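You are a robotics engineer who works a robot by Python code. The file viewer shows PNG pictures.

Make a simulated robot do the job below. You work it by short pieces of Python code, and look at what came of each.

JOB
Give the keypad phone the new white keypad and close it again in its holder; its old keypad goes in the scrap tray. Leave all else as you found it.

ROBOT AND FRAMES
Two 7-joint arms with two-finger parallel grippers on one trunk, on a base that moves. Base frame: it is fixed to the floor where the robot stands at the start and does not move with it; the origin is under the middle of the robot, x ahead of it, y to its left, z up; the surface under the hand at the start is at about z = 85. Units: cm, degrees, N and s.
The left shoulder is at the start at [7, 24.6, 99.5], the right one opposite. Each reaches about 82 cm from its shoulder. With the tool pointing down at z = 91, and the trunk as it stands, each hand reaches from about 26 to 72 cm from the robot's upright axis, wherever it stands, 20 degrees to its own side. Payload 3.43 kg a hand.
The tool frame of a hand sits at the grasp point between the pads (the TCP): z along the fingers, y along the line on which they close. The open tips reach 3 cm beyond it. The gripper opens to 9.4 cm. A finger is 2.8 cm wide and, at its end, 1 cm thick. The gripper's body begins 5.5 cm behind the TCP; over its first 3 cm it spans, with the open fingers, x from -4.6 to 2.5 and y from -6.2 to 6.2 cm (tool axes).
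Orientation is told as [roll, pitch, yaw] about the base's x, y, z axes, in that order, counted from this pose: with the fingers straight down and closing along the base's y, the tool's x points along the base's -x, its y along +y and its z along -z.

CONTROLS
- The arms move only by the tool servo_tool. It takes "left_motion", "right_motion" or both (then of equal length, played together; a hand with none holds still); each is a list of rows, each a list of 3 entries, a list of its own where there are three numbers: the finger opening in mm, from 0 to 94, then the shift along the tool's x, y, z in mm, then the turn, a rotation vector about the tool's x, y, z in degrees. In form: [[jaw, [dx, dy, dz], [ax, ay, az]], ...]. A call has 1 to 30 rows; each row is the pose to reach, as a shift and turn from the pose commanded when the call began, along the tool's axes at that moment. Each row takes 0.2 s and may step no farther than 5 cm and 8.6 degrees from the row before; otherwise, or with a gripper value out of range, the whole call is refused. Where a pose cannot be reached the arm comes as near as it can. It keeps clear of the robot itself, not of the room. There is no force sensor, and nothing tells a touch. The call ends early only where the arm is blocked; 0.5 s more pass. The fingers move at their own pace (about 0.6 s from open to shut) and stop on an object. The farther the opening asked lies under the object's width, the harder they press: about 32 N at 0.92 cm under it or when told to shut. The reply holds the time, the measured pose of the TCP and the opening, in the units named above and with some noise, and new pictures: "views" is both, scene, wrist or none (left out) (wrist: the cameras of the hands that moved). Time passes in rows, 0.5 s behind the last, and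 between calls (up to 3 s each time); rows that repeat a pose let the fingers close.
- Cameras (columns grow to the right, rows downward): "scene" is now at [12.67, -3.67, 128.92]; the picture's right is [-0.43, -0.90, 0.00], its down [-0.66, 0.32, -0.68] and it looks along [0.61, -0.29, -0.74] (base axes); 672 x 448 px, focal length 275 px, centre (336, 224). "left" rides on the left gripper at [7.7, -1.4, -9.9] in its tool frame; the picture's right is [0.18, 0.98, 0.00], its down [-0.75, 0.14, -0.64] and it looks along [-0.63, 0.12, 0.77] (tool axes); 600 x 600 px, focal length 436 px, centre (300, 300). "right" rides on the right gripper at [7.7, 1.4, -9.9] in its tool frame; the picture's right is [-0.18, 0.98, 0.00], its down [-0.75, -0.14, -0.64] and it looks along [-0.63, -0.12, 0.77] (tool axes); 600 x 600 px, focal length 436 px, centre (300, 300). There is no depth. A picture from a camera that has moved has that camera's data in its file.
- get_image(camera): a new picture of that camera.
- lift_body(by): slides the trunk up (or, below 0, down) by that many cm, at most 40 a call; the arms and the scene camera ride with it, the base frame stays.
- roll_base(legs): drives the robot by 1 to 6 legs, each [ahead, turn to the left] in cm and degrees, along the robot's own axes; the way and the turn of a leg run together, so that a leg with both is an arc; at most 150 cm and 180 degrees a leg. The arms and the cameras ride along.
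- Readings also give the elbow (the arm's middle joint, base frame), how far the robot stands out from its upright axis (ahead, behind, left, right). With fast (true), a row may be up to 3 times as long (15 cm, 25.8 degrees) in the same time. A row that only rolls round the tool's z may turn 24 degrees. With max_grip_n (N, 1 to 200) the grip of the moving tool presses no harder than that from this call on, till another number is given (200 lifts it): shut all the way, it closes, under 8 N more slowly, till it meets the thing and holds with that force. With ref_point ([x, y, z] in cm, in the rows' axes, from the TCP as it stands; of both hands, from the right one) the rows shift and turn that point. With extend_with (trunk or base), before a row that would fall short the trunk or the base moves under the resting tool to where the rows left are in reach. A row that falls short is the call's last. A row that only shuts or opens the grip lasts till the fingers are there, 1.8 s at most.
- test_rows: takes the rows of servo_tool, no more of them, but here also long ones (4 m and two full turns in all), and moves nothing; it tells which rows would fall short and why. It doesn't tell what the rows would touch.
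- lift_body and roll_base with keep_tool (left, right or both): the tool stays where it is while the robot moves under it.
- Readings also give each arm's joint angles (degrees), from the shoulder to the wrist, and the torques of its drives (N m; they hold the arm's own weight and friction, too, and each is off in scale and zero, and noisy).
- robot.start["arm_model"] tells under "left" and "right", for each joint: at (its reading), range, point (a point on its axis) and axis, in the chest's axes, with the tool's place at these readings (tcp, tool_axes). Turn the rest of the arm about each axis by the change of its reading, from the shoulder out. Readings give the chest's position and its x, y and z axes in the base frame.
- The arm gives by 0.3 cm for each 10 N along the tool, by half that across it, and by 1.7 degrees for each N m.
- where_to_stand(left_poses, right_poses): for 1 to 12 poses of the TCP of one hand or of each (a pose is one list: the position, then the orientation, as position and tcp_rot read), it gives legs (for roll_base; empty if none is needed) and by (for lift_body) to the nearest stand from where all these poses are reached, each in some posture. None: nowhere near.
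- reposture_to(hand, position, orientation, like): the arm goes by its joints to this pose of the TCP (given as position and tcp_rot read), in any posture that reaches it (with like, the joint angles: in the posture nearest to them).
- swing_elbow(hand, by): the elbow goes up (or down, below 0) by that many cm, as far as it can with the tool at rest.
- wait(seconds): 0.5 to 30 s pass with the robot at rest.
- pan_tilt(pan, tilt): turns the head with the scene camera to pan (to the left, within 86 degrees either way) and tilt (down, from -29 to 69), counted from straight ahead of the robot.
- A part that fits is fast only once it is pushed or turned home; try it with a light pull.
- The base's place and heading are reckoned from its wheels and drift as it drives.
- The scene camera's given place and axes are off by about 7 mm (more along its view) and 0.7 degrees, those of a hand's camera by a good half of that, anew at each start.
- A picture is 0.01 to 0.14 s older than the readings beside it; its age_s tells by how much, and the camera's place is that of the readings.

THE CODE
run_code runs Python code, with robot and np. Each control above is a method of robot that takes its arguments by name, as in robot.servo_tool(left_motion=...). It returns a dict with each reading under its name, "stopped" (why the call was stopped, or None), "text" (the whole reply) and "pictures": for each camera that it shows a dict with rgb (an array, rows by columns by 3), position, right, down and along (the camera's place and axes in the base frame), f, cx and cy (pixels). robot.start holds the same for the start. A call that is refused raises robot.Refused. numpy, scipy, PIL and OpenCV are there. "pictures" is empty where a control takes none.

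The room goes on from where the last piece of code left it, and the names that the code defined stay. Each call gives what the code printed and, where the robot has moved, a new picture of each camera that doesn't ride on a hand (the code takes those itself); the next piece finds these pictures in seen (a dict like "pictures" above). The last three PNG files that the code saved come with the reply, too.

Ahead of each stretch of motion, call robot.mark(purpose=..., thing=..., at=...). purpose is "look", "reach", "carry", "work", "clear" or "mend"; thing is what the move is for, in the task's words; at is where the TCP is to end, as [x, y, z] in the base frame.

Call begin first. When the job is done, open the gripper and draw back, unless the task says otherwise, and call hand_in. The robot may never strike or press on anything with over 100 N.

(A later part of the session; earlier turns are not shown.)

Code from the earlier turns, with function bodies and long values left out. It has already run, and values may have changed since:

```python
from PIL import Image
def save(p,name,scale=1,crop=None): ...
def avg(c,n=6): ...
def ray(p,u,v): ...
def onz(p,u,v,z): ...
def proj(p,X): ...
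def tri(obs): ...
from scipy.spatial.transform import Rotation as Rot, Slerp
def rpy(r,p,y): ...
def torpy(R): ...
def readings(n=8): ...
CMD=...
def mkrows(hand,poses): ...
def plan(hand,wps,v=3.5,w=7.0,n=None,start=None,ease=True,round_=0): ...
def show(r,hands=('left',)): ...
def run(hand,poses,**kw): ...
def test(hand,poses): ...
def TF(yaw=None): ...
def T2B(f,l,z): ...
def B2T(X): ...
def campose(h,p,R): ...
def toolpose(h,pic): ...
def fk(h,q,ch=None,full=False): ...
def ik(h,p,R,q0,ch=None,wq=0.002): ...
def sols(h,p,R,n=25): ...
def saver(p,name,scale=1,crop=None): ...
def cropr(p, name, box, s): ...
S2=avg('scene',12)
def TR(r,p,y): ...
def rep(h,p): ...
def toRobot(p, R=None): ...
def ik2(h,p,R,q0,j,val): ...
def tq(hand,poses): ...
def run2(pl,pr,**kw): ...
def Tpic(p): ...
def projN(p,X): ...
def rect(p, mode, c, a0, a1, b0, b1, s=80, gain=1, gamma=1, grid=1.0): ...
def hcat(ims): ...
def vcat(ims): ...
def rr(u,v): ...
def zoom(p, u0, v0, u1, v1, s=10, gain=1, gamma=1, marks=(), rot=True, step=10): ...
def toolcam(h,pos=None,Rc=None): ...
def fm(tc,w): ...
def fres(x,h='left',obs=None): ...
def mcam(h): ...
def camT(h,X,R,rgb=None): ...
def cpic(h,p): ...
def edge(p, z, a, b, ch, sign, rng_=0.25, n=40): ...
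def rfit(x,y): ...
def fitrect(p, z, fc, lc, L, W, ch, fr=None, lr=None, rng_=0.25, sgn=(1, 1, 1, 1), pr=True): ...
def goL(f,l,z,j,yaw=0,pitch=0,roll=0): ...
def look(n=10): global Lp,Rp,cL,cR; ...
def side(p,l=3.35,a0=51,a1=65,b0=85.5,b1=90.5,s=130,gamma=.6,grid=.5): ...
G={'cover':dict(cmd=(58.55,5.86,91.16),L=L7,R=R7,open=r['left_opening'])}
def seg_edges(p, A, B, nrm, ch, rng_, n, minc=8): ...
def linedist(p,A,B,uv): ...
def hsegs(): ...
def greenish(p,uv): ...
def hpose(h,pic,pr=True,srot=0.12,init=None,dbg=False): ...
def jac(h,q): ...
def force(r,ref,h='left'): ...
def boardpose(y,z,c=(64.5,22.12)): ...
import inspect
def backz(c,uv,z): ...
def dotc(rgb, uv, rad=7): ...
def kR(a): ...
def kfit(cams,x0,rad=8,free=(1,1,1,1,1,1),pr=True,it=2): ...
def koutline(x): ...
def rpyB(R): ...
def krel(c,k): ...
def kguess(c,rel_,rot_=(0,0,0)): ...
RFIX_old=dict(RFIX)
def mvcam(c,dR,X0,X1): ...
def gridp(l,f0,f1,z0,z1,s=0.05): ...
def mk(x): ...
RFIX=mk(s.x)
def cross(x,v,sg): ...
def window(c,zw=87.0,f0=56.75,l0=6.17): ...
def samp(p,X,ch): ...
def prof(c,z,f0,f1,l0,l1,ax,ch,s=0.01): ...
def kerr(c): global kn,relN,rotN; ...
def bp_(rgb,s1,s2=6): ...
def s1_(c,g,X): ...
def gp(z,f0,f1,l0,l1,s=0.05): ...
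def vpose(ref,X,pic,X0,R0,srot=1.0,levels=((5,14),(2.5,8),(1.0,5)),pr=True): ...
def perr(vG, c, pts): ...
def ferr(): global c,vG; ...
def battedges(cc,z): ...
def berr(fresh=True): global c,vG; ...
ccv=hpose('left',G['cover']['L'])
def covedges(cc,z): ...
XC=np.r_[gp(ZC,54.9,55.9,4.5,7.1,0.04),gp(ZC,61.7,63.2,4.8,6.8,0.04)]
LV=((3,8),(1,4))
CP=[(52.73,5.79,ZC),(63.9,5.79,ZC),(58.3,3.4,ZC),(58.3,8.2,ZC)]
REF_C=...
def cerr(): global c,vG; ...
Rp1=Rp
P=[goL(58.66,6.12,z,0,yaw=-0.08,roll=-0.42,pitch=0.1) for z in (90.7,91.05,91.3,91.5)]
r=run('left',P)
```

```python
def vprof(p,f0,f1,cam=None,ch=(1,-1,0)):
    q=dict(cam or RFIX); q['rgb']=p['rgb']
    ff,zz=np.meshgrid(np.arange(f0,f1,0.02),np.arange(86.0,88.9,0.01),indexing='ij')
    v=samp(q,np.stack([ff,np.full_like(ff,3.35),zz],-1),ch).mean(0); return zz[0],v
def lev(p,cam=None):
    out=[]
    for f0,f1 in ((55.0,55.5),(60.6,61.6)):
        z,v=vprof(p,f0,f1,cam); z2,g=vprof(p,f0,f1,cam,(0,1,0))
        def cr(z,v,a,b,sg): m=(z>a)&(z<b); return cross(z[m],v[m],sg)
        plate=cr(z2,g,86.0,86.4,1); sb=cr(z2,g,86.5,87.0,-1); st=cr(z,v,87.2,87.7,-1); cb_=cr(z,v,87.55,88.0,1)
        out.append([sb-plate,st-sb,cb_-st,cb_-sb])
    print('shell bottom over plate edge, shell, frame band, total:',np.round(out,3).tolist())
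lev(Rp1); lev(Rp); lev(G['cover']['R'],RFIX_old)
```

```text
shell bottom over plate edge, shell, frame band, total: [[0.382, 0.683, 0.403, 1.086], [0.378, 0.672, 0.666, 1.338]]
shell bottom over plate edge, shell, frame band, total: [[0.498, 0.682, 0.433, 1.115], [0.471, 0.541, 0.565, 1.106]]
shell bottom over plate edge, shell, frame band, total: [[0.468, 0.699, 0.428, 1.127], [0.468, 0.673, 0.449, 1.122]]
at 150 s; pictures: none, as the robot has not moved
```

```python
robot.mark(purpose='clear',thing='keypad phone, shut in its holder',at=list(T2B(58.4,6.6,93.2)))
P=[goL(58.66,6.11,z,0,yaw=-0.08,roll=-0.42,pitch=0.1) for z in (91.3,91.12,91.05)]
P+=[goL(58.66,6.11,91.05,58,yaw=-0.08,roll=-0.42,pitch=0.1)]
P+=plan('left',[goL(58.5,6.2,93.0,58,yaw=-0.2)],v=1.0,n=3,start=list(P[-1]))
r=run('left',P)
look(16); c=hpose('left',Lp); vG=vpose(ccv,XC,Lp,c['X'],c['R'],srot=0.3,levels=LV); perr(vG,c,CP)
G['closed']=dict(L=Lp,R=Rp); lev(Rp)
saver(Lp,'l.png',1.6)
q=dict(RFIX_old); q['rgb']=G['cover']['R']['rgb']
vcat([rect(q,'side',3.35,51,65,86,89,100,gamma=.6,grid=.5),side(Rp,3.35,51,65,86,89,100)]).save('r.png')
```

```text
t 151.6 stopped None
left [57.11, -14.11, 92.73] [-0.3, 0.1, -20.0] open 5.83 cmd [ 57.142 -13.983  93.   ] [  0.   0. -20.] 58.0
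  q [120.6, 19.1, 68.2, 80.1, 88.5, 102.8, -157.7] tq [17.76, 0.86, 7.29, -3.39, 0.19, 0.19, 0.04] elb [45.52, 17.82, 112.58]
["left joints allow a turn about the tool's z of: [10.0, -330.0]"]
Lmeas [58.325  6.285 92.907] [-0.26   0.193 -0.302] cmd [58.5  6.2 93. ] [-0.   0.  -0.2] Rmeas [ 57.991 -13.964  90.783] [ -0.045 -49.896  89.726]
hpose [58.428  5.926 92.64 ] [-0.223  0.168  0.19 ] d [ 0.104 -0.359 -0.267  0.037 -0.025  0.241] n [36, 24, 6, 12] rms [0.07 0.14 0.07 0.11]
vpose [58.391  5.963 92.638] [-0.1   0.06  0.2 ] corr 0.99
to go [[-0.028, 0.046, -0.013], [-0.03, 0.047, 0.008], [-0.029, 0.046, -0.007], [-0.029, 0.047, 0.003]]
shell bottom over plate edge, shell, frame band, total: [[0.386, 0.592, 0.532, 1.124], [0.379, 0.683, 0.412, 1.095]]
at 152 s; pictures: scene, l.png, r.png
```

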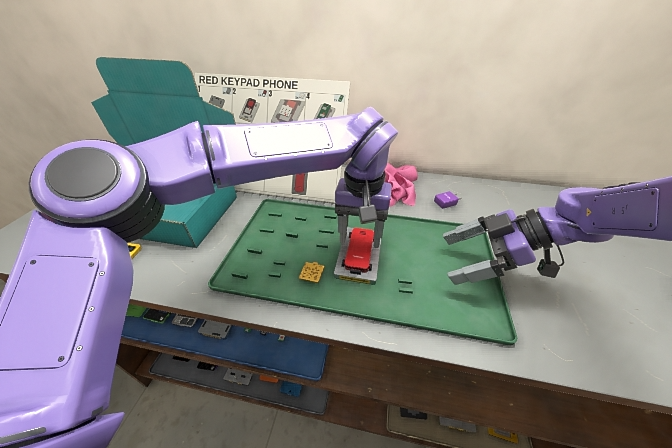

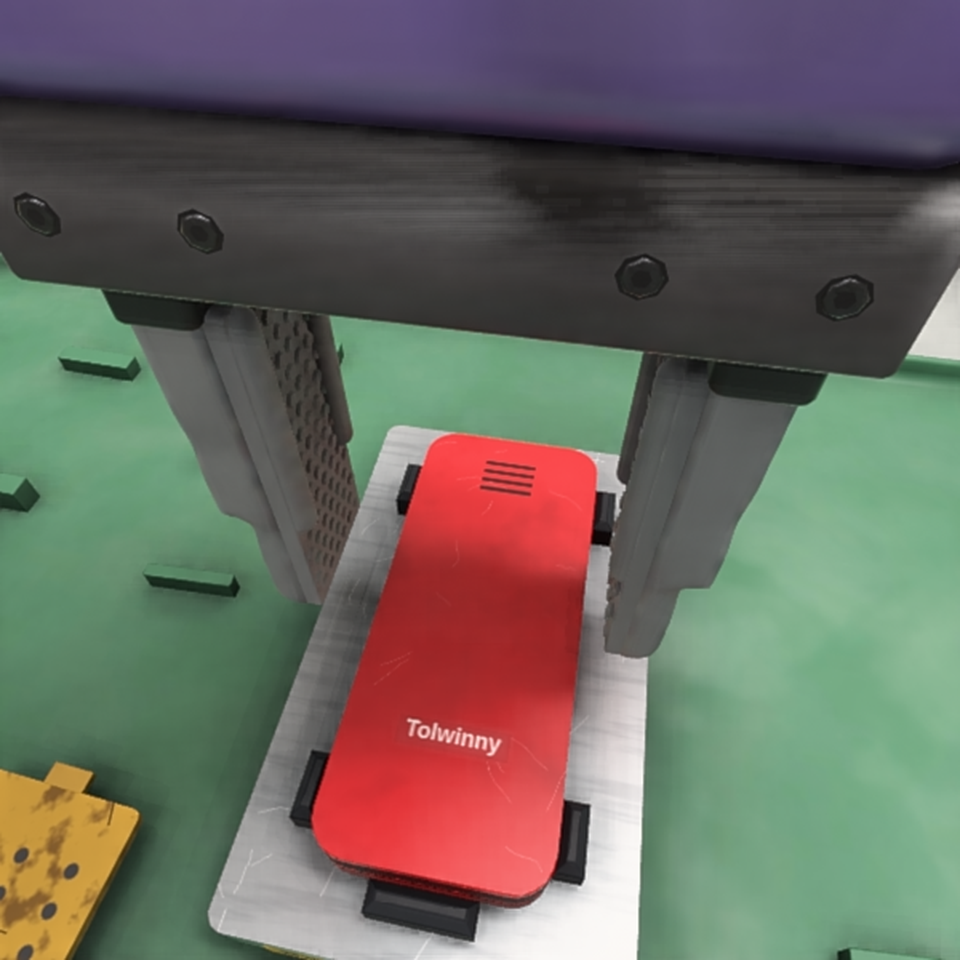

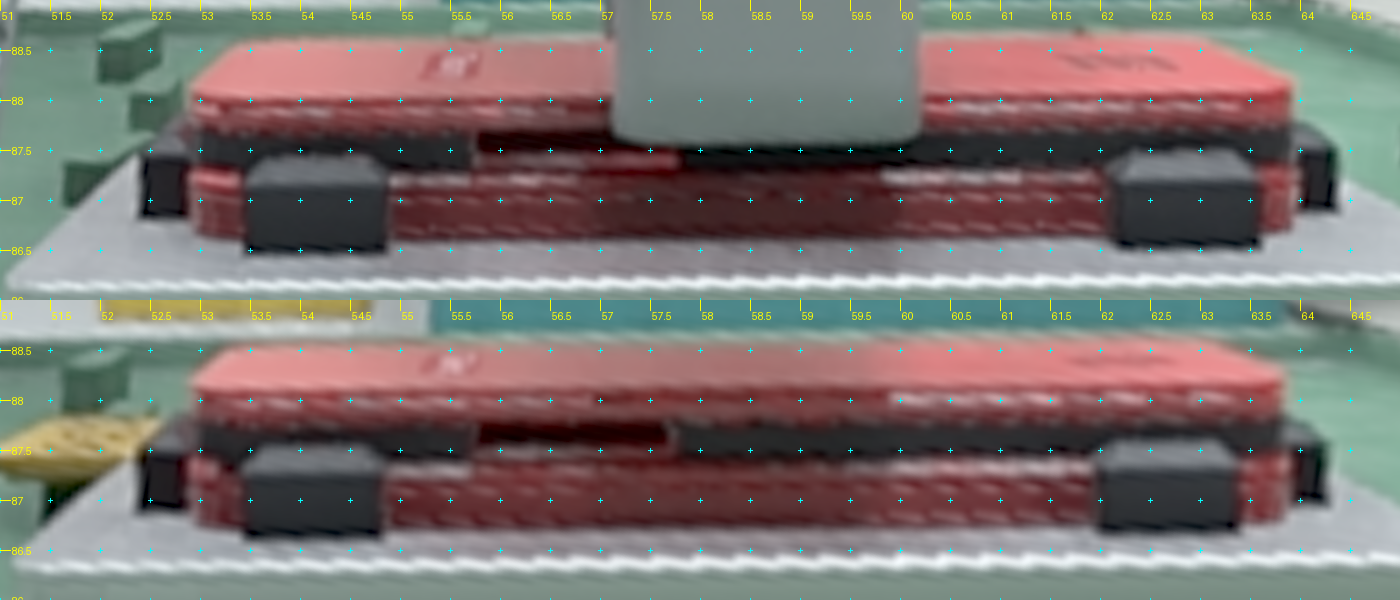

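```python
robot.mark(purpose='reach',thing='old keypad',at=list(T2B(49.65,14.85,89.4)))
PL=plan('left',[goL(56,9,93.2,55,yaw=-1),goL(50.2,14.4,92.6,50,yaw=-3.6,pitch=0.4),goL(49.75,14.9,91.8,50,yaw=-3.8,pitch=0.5),goL(49.75,14.9,90.4,50,yaw=-3.8,pitch=0.5)],v=2.3,round_=0.5)
PR=plan('right',[(T2B(55,-15,96),TR(0,-46,88),94),(T2B(38,-17,102),TR(0,-25,70),94)],v=3.9,w=6,round_=0.6)
tl,tr=tq('left',PL),tq('right',PR); print(len(PL),len(PR),tl,tr)
if tl.startswith('every') and tr.startswith('every'):
    r=run2(PL,PR); print(r['text'])
    look()
    kk=kfit([cL],G['old']['k'],rad=6,it=3); krel(cL,kk)
saver(Lp,'l.png',1.6)
```

```text
8 8 every row is in reach every row is in reach
t 156.1 stopped None
left [51.8, -2.54, 89.96] [-0.2, 0.2, -23.6] open 5.06 cmd [51.856 -2.833 90.4  ] [  0.    0.5 -23.6] 50.0
  q [126.6, 43.2, 65.1, 111.7, 84.7, 99.0, -152.7] tq [13.52, -1.69, 7.98, -2.74, 0.19, 0.18, 0.12] elb [44.09, 30.29, 112.09]
right [29.9, -28.84, 101.77] [0.0, -25.1, 50.3] open 9.42 cmd [ 29.995 -28.867 102.   ] [  0.  -25.   50.2] 94.0
  q [153.5, 74.1, 65.3, 133.2, -18.9, -96.9, 19.8] tq [7.29, -5.96, 5.1, -4.07, 0.01, 0.43, 0.05] elb [-0.73, -53.68, 108.52]
["left joints allow a turn about the tool's z of: [10.0, -330.0]", "right joints allow a turn about the tool's z of: [150.0, -200.0]"]
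t: 156.1
left_position: [51.8, -2.54, 89.96]
left_tcp_rot: [-0.2, 0.2, -23.6]
left_opening: 5.06
left_joint angles: [126.6, 43.2, 65.1, 111.7, 84.7, 99.0, -152.7]
left_joint torques: [13.52, -1.69, 7.98, -2.74, 0.19, 0.18, 0.12]
left_elbow: [44.09, 30.29, 112.09]
right_position: [29.9, -28.84, 101.77]
right_tcp_rot: [0.0, -25.1, 50.3]
right_opening: 9.42
right_joint angles: [153.5, 74.1, 65.3, 133.2, -18.9, -96.9, 19.8]
right_joint torques: [7.29, -5.96, 5.1, -4.07, 0.01, 0.43, 0.05]
right_elbow: [-0.73, -53.68, 108.52]
left joints allow a turn about the tool's z of: [10.0, -330.0]
right joints allow a turn about the tool's z of: [150.0, -200.0]
trunk travel left (down, up): [-57.5, 26.5]
robot x, y, heading: [4.91, -1.01, -20.1]
stands out: [50.4, 27.2, 49.8, 58.8]
chest position: [4.87, -0.84, 99.5]
chest axes: [[0.9384, -0.3456, -0.0002], [0.3456, 0.9384, 0.0001], [0.0001, -0.0001, 1.0]]
head pan, tilt: [11.9, 41.9]
Lmeas [49.584 15.129 90.26 ] [-0.26   0.257 -3.785] cmd [49.75 14.9  90.4 ] [ 0.   0.5 -3.8] Rmeas [ 37.977 -17.087 101.721] [ -0.094 -24.933  70.032]
keypad [51.226 14.767 86.606 -0.131 -0.409 -3.985] n 12 rms 0.418
in grip [-1.679 -0.236  3.647] [ 0.13 -0.67 -0.2 ]
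at 156 s; pictures: scene, l.png
```

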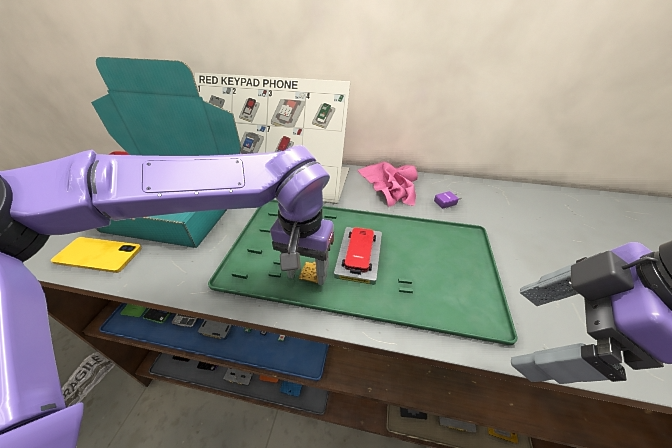

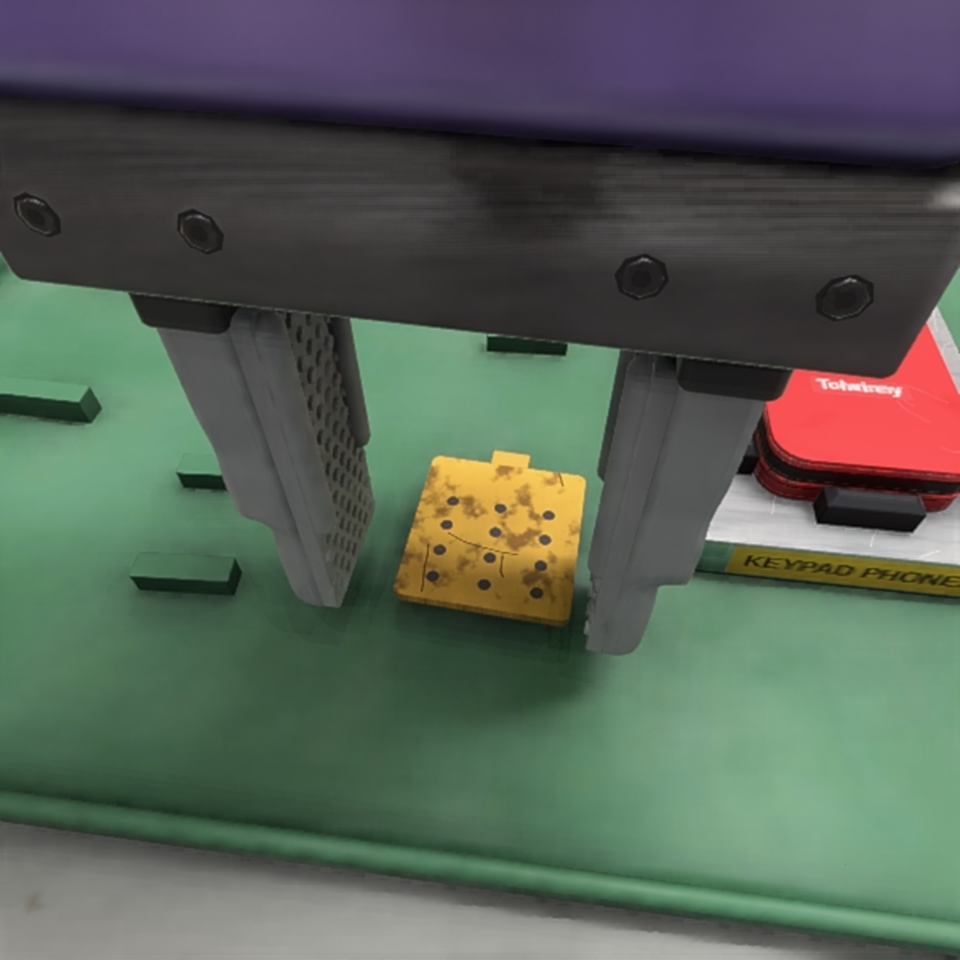

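```python
P=plan('left',[goL(50.3,14.66,89.45,48,yaw=-3.9,pitch=0.3)],v=0.55)
P+=[goL(50.3,14.66,89.45,0,yaw=-3.9,pitch=0.3)]
r=run('left',P,max_grip_n=15)
look()
kk=kfit([cL],kguess(cL,(-1.1,0,2.65)),rad=6,it=3); relO,rotO=krel(cL,kk)
saver(Lp,'l.png',1.6)
# where things lie to the left, from the head camera as it stands
S=avg('scene',6)
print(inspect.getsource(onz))
Image.fromarray(S['rgb'].astype(np.uint8)).resize((1344,896),Image.LANCZOS).save('s.png')
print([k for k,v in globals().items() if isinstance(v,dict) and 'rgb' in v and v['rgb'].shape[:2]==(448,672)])
```

```text
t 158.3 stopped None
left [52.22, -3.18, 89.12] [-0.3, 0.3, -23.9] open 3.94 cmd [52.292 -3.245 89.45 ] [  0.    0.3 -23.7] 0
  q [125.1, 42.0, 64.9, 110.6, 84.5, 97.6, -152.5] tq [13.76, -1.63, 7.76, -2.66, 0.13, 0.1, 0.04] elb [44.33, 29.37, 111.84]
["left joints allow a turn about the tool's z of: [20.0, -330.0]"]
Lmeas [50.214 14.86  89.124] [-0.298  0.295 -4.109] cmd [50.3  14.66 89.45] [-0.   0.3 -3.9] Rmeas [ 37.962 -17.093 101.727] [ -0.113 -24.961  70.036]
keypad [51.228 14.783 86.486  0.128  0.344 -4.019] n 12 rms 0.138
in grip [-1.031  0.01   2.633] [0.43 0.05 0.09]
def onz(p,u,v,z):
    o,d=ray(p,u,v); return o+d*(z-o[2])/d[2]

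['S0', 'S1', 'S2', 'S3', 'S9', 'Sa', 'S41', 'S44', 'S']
at 158 s; pictures: scene, l.png, s.png
```

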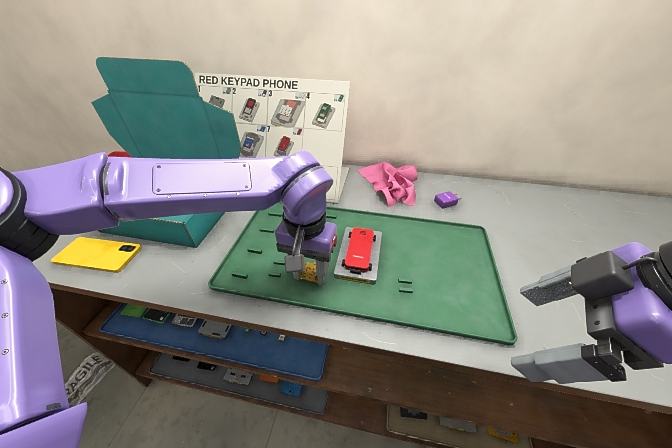

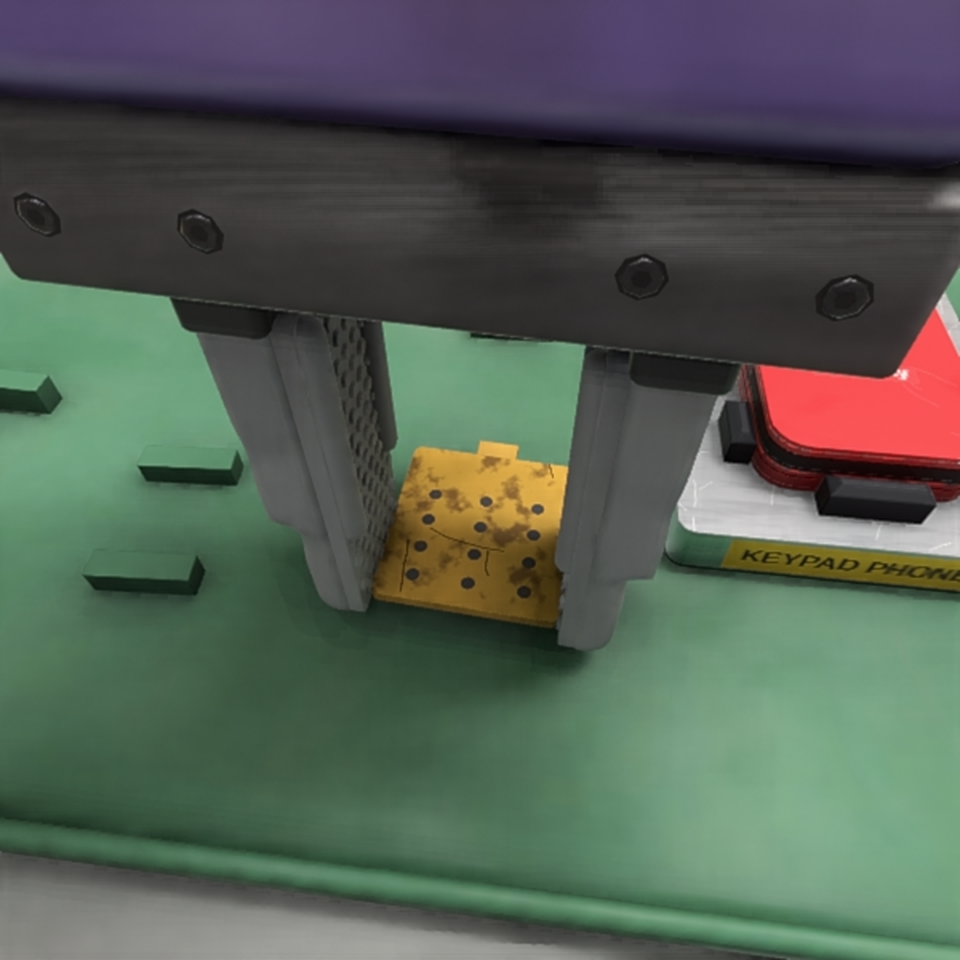

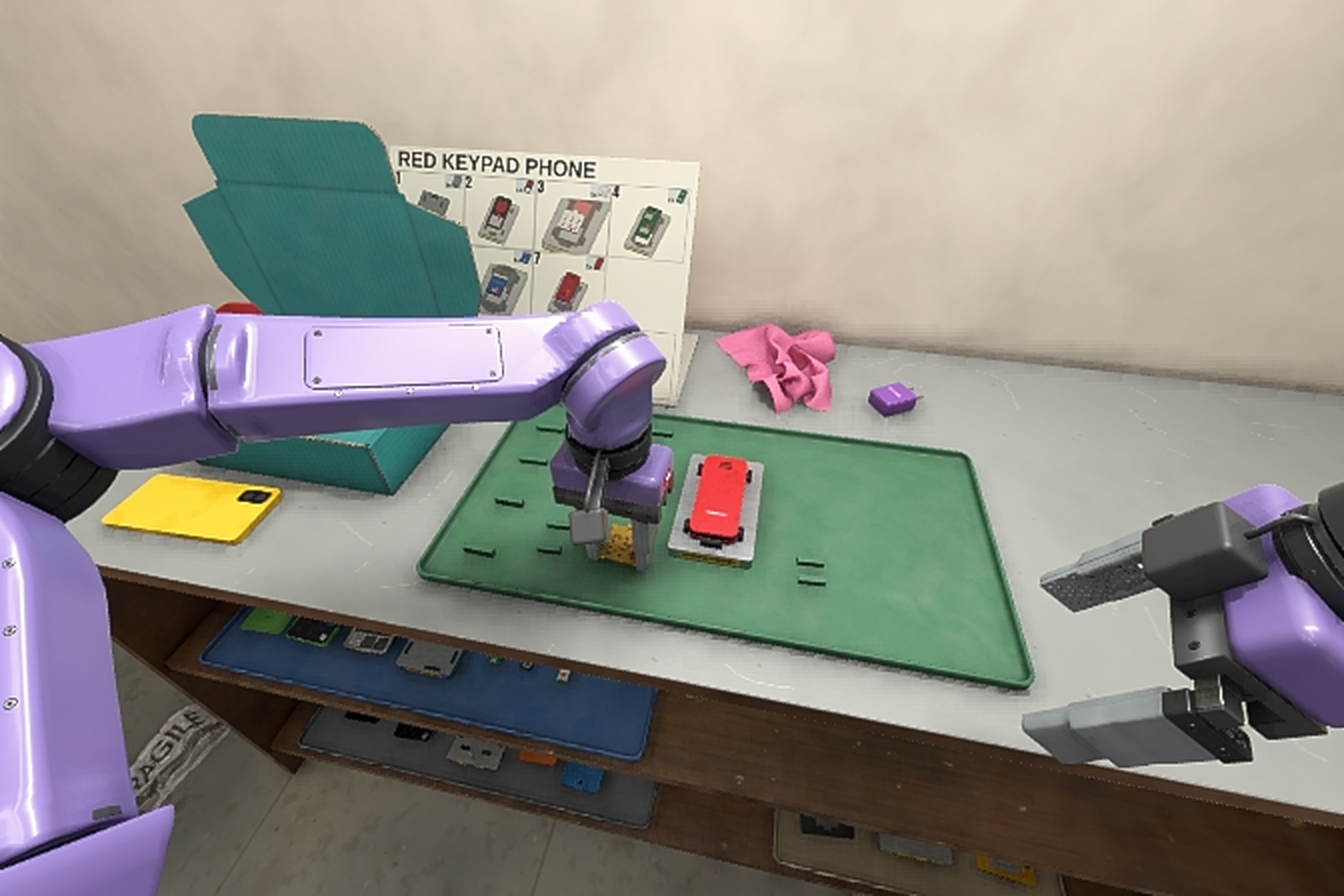

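```python
ims=[]
for k in ['S0','S1','S2','S3','S9','Sa']:
    p=globals()[k]; print(k,np.round(p['position'],1),np.round(p['along'],2))
    ims.append(Image.fromarray(np.asarray(p['rgb']).astype(np.uint8)))
vcat([hcat(ims[0:2]),hcat(ims[2:4]),hcat(ims[4:6])]).save('a.png')
for uv in [(66,392),(110,362),(100,354),(147,386),(70,400)]:
    print(uv,B2T(onz(S,*uv,0)).round(1))
```

```text
S0 [ 12.7  -3.7 128.9] [ 0.61 -0.29 -0.74]
S1 [ 12.7  -3.7 128.9] [ 0.61 -0.29 -0.74]
S2 [ 13.8   1.8 129.8] [ 0.73  0.15 -0.67]
S3 [ 18.5  -4.  129.8] [ 0.74 -0.11 -0.67]
S9 [ 18.5  -3.9 129.8] [ 0.74 -0.11 -0.67]
Sa [ 18.5  -3.9 129.8] [ 0.74 -0.11 -0.67]
(66, 392) [ 34.1 121.6   0. ]
(110, 362) [ 48.2 113.1   0. ]
(100, 354) [ 50.3 120.5   0. ]
(147, 386) [42.9 89.8  0. ]
(70, 400) [ 32.  117.3   0. ]
at 158 s; pictures: a.png
```

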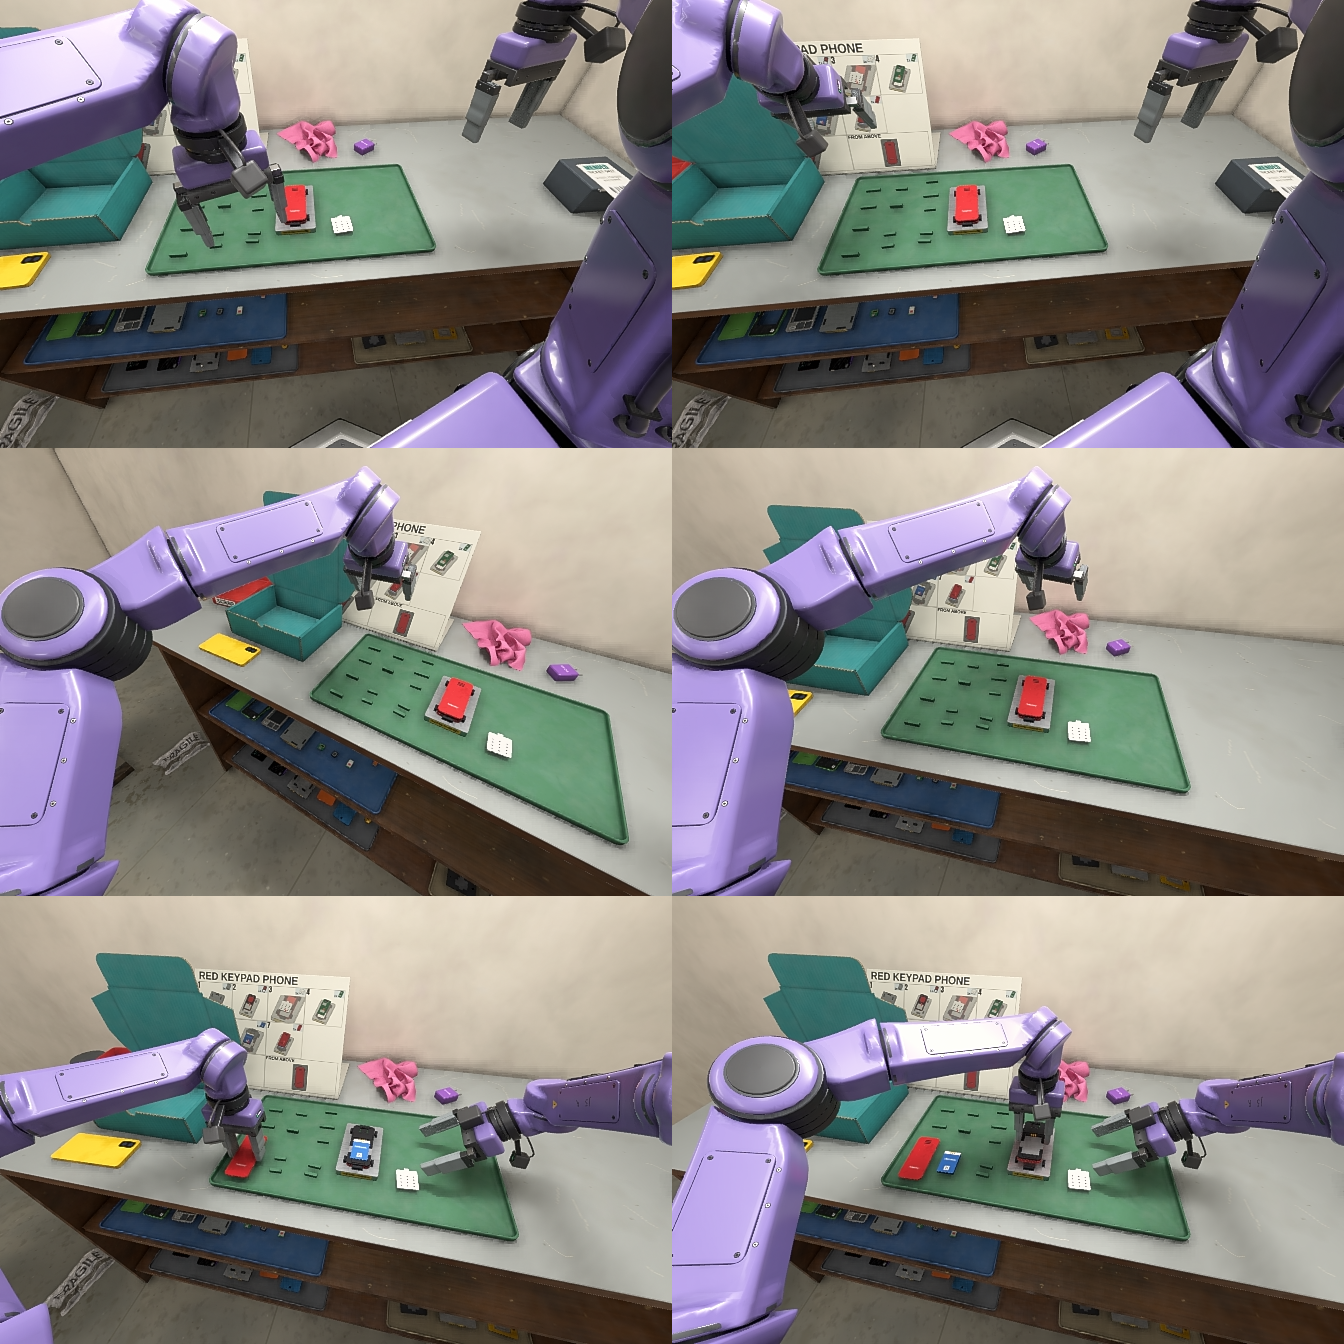

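```python
q=dict(RFIX); q['rgb']=G['closed']['R']['rgb']
hcat([rect(q,'side',38,50,90,84,110,18,grid=5),rect(q,'side',72,50,90,84,110,18,grid=5)]).save('a.png')
def triT(pairs):
    A=np.zeros((3,3)); b=np.zeros(3)
    for p,u,v in pairs:
        o,d=ray(p,u,v); d=d/np.linalg.norm(d); M=np.eye(3)-np.outer(d,d); A+=M; b+=M@o
    return B2T(np.linalg.solve(A,b))
for uv in [(92,103),(108,92),(97,60),(184,62),(200,97),(234,113),(240,155)]:
    o,d=ray(S,*uv); o=B2T(o); d=B2T(d)
    print(uv,[ (o+d*(f-o[0])/d[0]).round(1).tolist() for f in (70,75,80)])
for uv in [(115,260),(112,330),(105,400),(130,440),(250,440),(130,320)]:
    print('floor',uv,B2T(onz(S2,*uv,0)).round(0))
for tgt in [(66,81,89),(68,80,89)]:
  for yaw in (0,20,35):
    for pitch in (0,-15,-30):
        p,R,j=goL(*tgt,0,yaw=yaw,pitch=pitch)
        w=robot.where_to_stand(left_poses=[list(map(float,p))+list(map(float,torpy(R)))])
        print(tgt,yaw,pitch,w.get('legs'),w.get('by'))
```

```text
(92, 103) [[70.0, 68.3, 109.0], [75.0, 74.7, 107.0], [80.0, 81.1, 104.9]]
(108, 92) [[70.0, 62.5, 111.6], [75.0, 68.3, 109.8], [80.0, 74.1, 108.1]]
(97, 60) [[70.0, 61.1, 117.6], [75.0, 66.8, 116.4], [80.0, 72.5, 115.2]]
(184, 62) [[70.0, 41.8, 118.0], [75.0, 45.7, 116.9], [80.0, 49.5, 115.8]]
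(200, 97) [[70.0, 40.8, 111.9], [75.0, 44.5, 110.2], [80.0, 48.2, 108.5]]
(234, 113) [[70.0, 34.1, 109.3], [75.0, 37.2, 107.3], [80.0, 40.3, 105.3]]
(240, 155) [[70.0, 35.2, 99.8], [75.0, 38.4, 96.9], [80.0, 41.6, 94.0]]
floor (115, 260) [ 35. 181.   0.]
floor (112, 330) [ 10. 135.   0.]
floor (105, 400) [ -7. 106.   0.]
floor (130, 440) [-9. 84.  0.]
floor (250, 440) [15. 46.  0.]
floor (130, 320) [ 18. 133.   0.]
(66, 81, 89) 0 0 [[0.0, 78.7], [38.24, 0.0], [0.0, -78.7]] 0.0
(66, 81, 89) 0 -15 [[0.0, 76.0], [30.92, 0.0], [0.0, -76.0]] 0.0
(66, 81, 89) 0 -30 [[0.0, 71.6], [23.72, 0.0], [0.0, -71.6]] 0.0
(66, 81, 89) 20 0 [[0.0, 78.7], [38.24, 0.0], [0.0, -78.7]] 0.0
(66, 81, 89) 20 -15 [[0.0, 76.0], [30.92, 0.0], [0.0, -76.0]] 0.0
(66, 81, 89) 20 -30 [[0.0, 71.6], [23.72, 0.0], [0.0, -71.6]] 0.0
(66, 81, 89) 35 0 [[0.0, 78.7], [38.24, 0.0], [0.0, -78.7]] 0.0
(66, 81, 89) 35 -15 [[0.0, 76.0], [30.92, 0.0], [0.0, -76.0]] 0.0
(66, 81, 89) 35 -30 [[0.0, 71.6], [23.72, 0.0], [0.0, -71.6]] 0.0
(68, 80, 89) 0 0 [[0.0, 80.5], [45.62, 0.0], [0.0, -80.5]] 0.0
(68, 80, 89) 0 -15 [[0.0, 76.0], [30.92, 0.0], [0.0, -76.0]] 0.0
(68, 80, 89) 0 -30 [[0.0, 71.6], [23.72, 0.0], [0.0, -71.6]] 0.0
(68, 80, 89) 20 0 [[0.0, 80.5], [45.62, 0.0], [0.0, -80.5]] 0.0
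(68, 80, 89) 20 -15 [[0.0, 76.0], [30.92, 0.0], [0.0, -76.0]] 0.0
(68, 80, 89) 20 -30 [[0.0, 71.6], [23.72, 0.0], [0.0, -71.6]] 0.0
(68, 80, 89) 35 0 [[0.0, 80.5], [45.62, 0.0], [0.0, -80.5]] 0.0
(68, 80, 89) 35 -15 [[0.0, 76.0], [30.92, 0.0], [0.0, -76.0]] 0.0
(68, 80, 89) 35 -30 [[0.0, 71.6], [23.72, 0.0], [0.0, -71.6]] 0.0
at 158 s; pictures: scene, a.png
```

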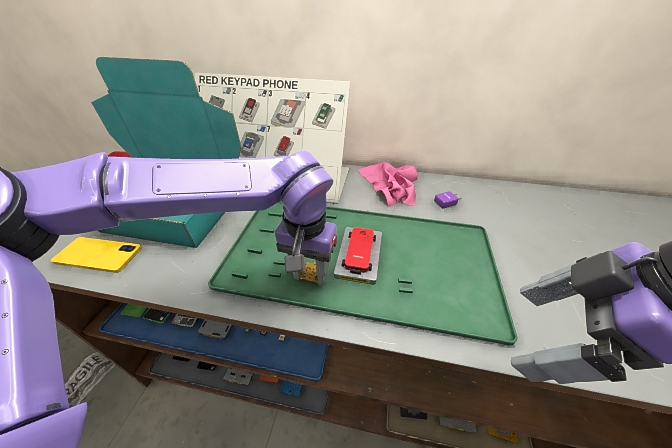

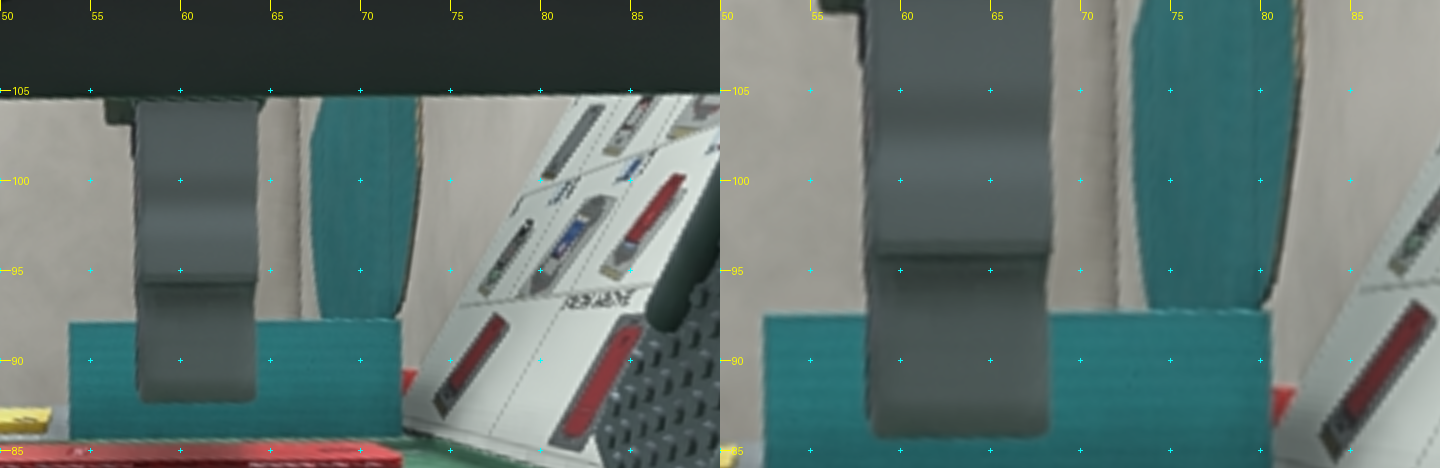

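```python
robot.mark(purpose='carry',thing='old keypad to the scrap tray',at=list(T2B(66,81,89)))
P=plan('left',[goL(50.3,14.7,90.8,0,yaw=-3.5)],v=0.7,n=2)
P+=plan('left',[goL(50.1,15.5,94,0,yaw=-1,pitch=-2),goL(48,22,101,0,yaw=8,pitch=-12)],v=3.2,w=5,round_=0.6,start=list(P[-1]))
t=tq('left',P); print(len(P),t)
if t.startswith('every'):
    r=run('left',P); print([l for l in r['text'].split('\n') if l.startswith('stands')])
    robot.mark(purpose='look',thing='the way along the bench to the scrap tray',at=list(T2B(48,22,101)))
    r=robot.pan_tilt(pan=80,tilt=40)
    Sl=avg('scene',4); Image.fromarray(Sl['rgb'].astype(np.uint8)).resize((1344,896),Image.LANCZOS).save('s.png')
    Lp=avg('left',4); saver(Lp,'l.png',1.2)
```

```text
8 every row is in reach
t 160.6 stopped None
left [52.54, 4.46, 100.83] [-0.3, -12.0, -12.0] open 3.94 cmd [ 52.615   4.44  101.   ] [ -0.  -12.  -11.8] 0.0
  q [145.3, 55.9, 64.0, 117.0, 78.7, 110.9, -152.4] tq [11.08, -3.61, 7.14, -3.44, -0.12, -0.14, 0.1] elb [38.44, 36.82, 114.0]
["left joints allow a turn about the tool's z of: [20.0, -330.0]"]
['stands out: [46.4, 27.2, 54.5, 58.8]']
at 162 s; pictures: scene, s.png, l.png
```

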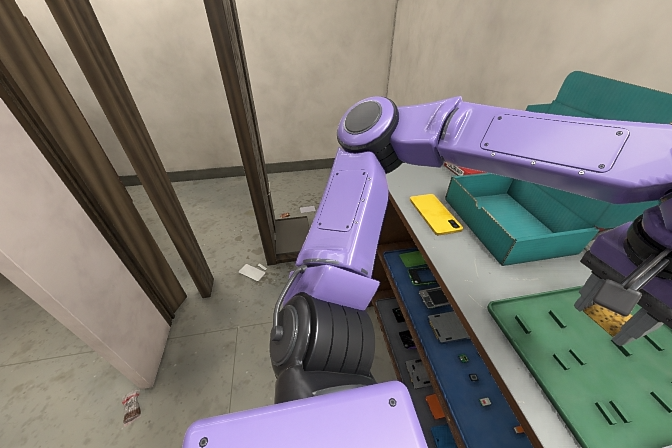

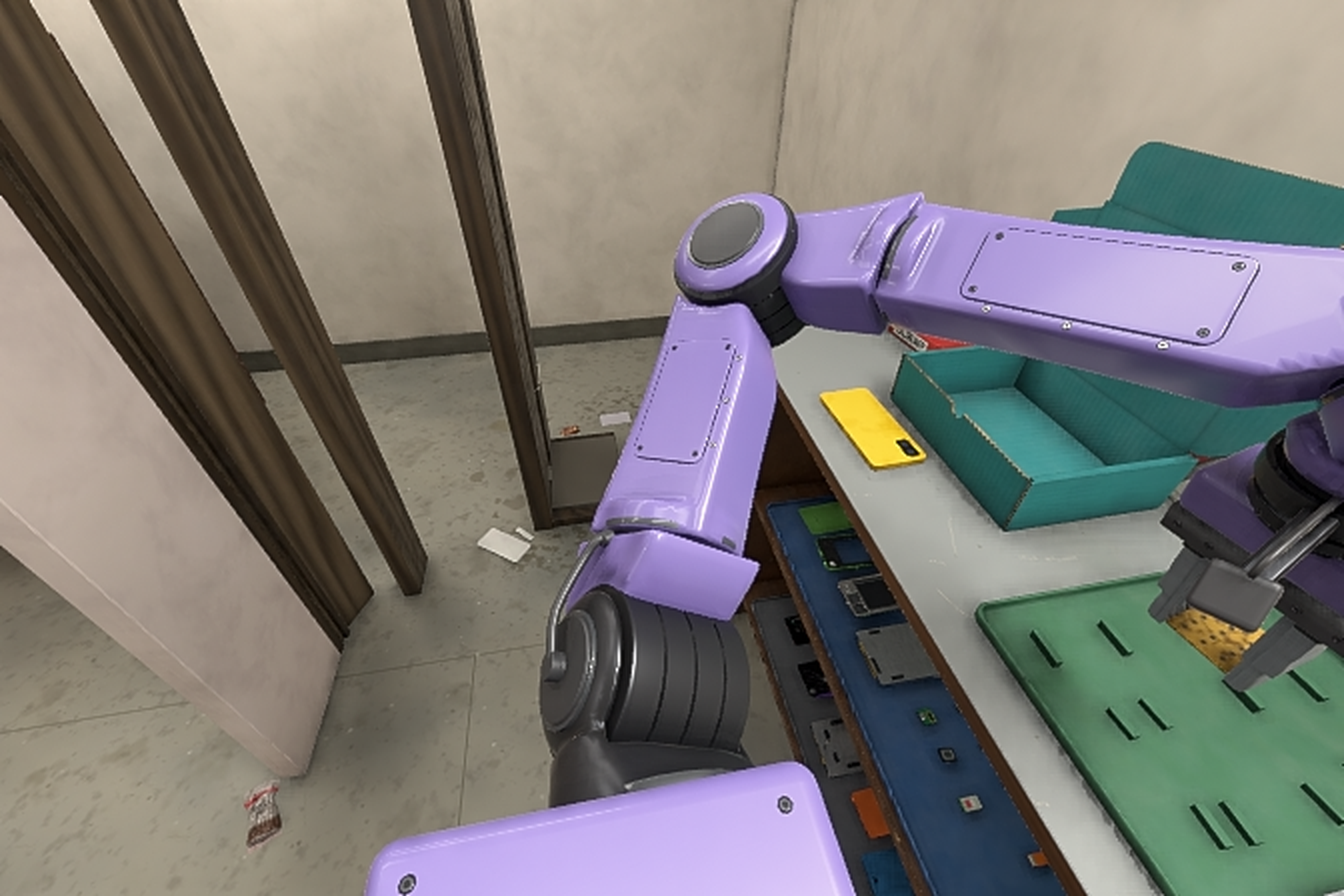

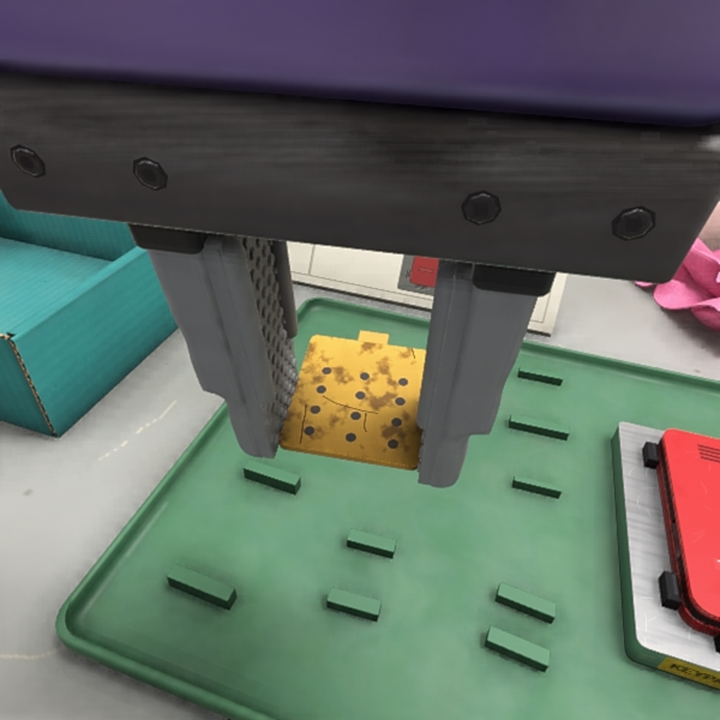

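```python
for nm,uv in [('wall near corner',(152,388)),('wall near corner2',(141,389)),('wall far',(172,324)),('frame',(186,298)),('post',(206,297)),('post b',(213,280)),('post2',(270,264)),('paper',(252,272)),('wrapper',(131,408)),('wall L',(200,180)),('wall base left',(100,352))]:
    print(nm,B2T(onz(Sl,*uv,0)).round(0))
c_=cpic('scene',Sl) if False else None
q=dict(position=B2T(Sl['position']),right=B2T(Sl['right']),down=B2T(Sl['down']),along=B2T(Sl['along']),f=Sl['f'],cx=Sl['cx'],cy=Sl['cy'],rgb=Sl['rgb'])
rect(q,'top',0,20,180,-110,60,6,grid=10).save('a.png')
```

```text
wall near corner [-58.  68.   0.]
wall near corner2 [-63.  69.   0.]
wall far [-58.  99.   0.]
frame [-54. 114.   0.]
post [-43. 113.   0.]
post b [-41. 124.   0.]
post2 [ -8. 131.   0.]
paper [-19. 126.   0.]
wrapper [-64.  62.   0.]
wall L [-70. 245.   0.]
wall base left [-87.  90.   0.]
at 162 s; pictures: a.png
```

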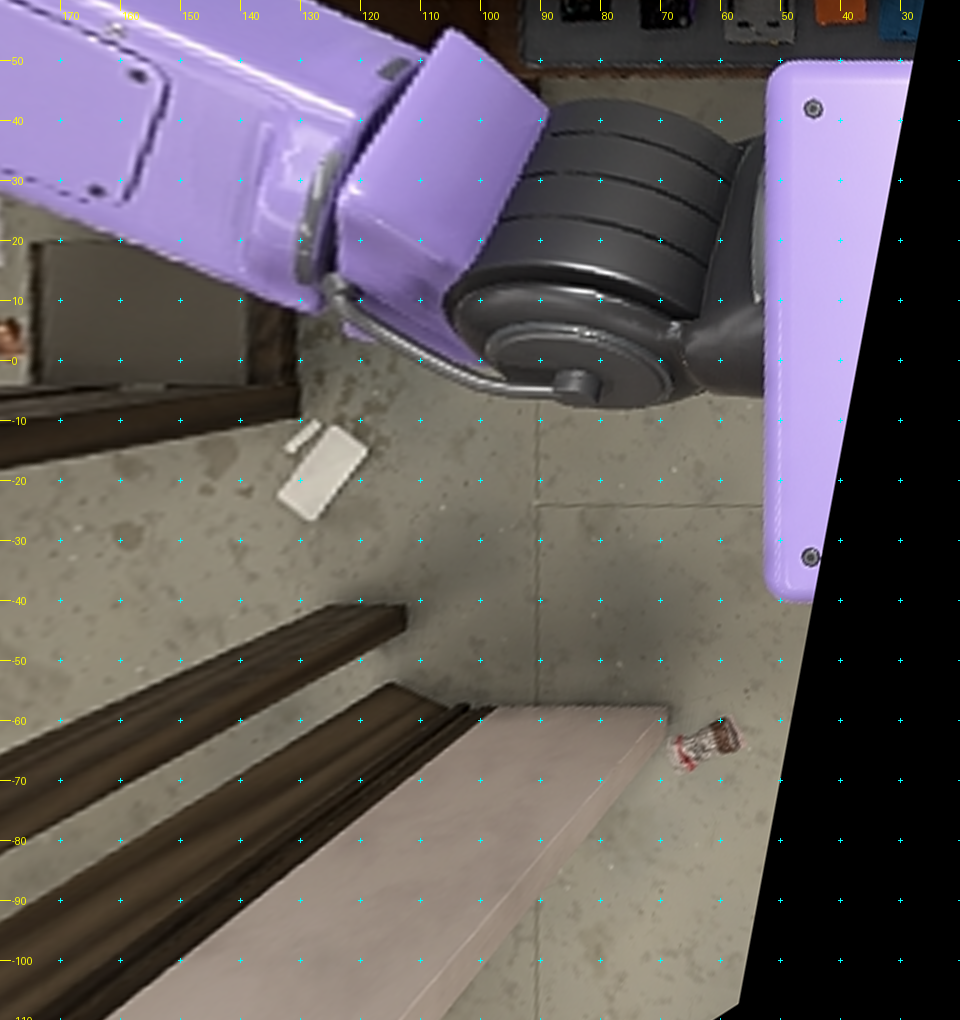

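```python
robot.mark(purpose='carry',thing='old keypad to the scrap tray',at=list(T2B(66,81,89)))
r0=robot.pan_tilt(pan=22,tilt=42)
pose0=np.array(r0['robot x, y, heading'])
r=robot.roll_base(legs=[[0,87],[46,0],[0,-79]])
print(r['text']); print(r['stopped'])
pose1=np.array(r['robot x, y, heading'])
def Rz_(a): return Rot.from_euler('z',a,degrees=True).as_matrix()
dRb=Rz_(pose1[2]-pose0[2])
for h in ('left','right'):
    CMD[h]=[np.r_[pose1[:2],0]+dRb@(CMD[h][0]-np.r_[pose0[:2],0]),dRb@CMD[h][1],CMD[h][2]]
print('base T',B2T(np.r_[pose1[:2],0]),pose1[2]+19.8,'left cmd',CMD['left'][0],B2T(CMD['left'][0]))
St=avg('scene',6); Image.fromarray(St['rgb'].astype(np.uint8)).resize((1344,896),Image.LANCZOS).save('s.png')
look(); saver(Lp,'l.png',1.6)
```

```text
t: 174.1
left_position: [69.8, 51.18, 100.99]
left_tcp_rot: [-0.3, -12.0, -6.2]
left_opening: 3.94
left_joint angles: [145.3, 55.9, 64.0, 117.0, 78.8, 110.8, -152.3]
left_joint torques: [11.05, -3.51, 6.61, -3.19, -0.12, 0.01, 0.02]
left_elbow: [52.63, 82.08, 114.1]
right_position: [50.55, 15.86, 101.85]
right_tcp_rot: [0.0, -25.1, 56.2]
right_opening: 9.42
right_joint angles: [153.8, 74.2, 65.2, 133.3, -18.7, -97.0, 19.9]
right_joint torques: [6.61, -6.79, 5.18, -4.72, 0.04, 0.39, -0.03]
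right_elbow: [22.46, -11.96, 108.15]
trunk travel left (down, up): [-57.5, 26.5]
robot x, y, heading: [23.13, 40.93, -14.2]
stands out: [46.4, 27.2, 54.5, 58.8]
chest position: [23.07, 41.06, 99.56]
chest axes: [[0.9688, -0.2478, -0.0001], [0.2478, 0.9688, -0.0001], [0.0001, 0.0001, 1.0]]
head pan, tilt: [22.0, 42.0]
None
base T [ 7.898 46.345  0.   ] 5.600000000000001 left cmd [ 70.022  51.255 101.   ] [ 48.52   71.944 101.   ]
Lmeas [ 48.419  72.035 100.899] [ -0.299 -12.05   13.607] cmd [ 48.52   71.944 101.   ] [  0.  -12.   13.9] Rmeas [ 42.371  31.942 101.796] [ -0.091 -25.01   75.863]
at 174 s; pictures: scene, s.png, l.png
```

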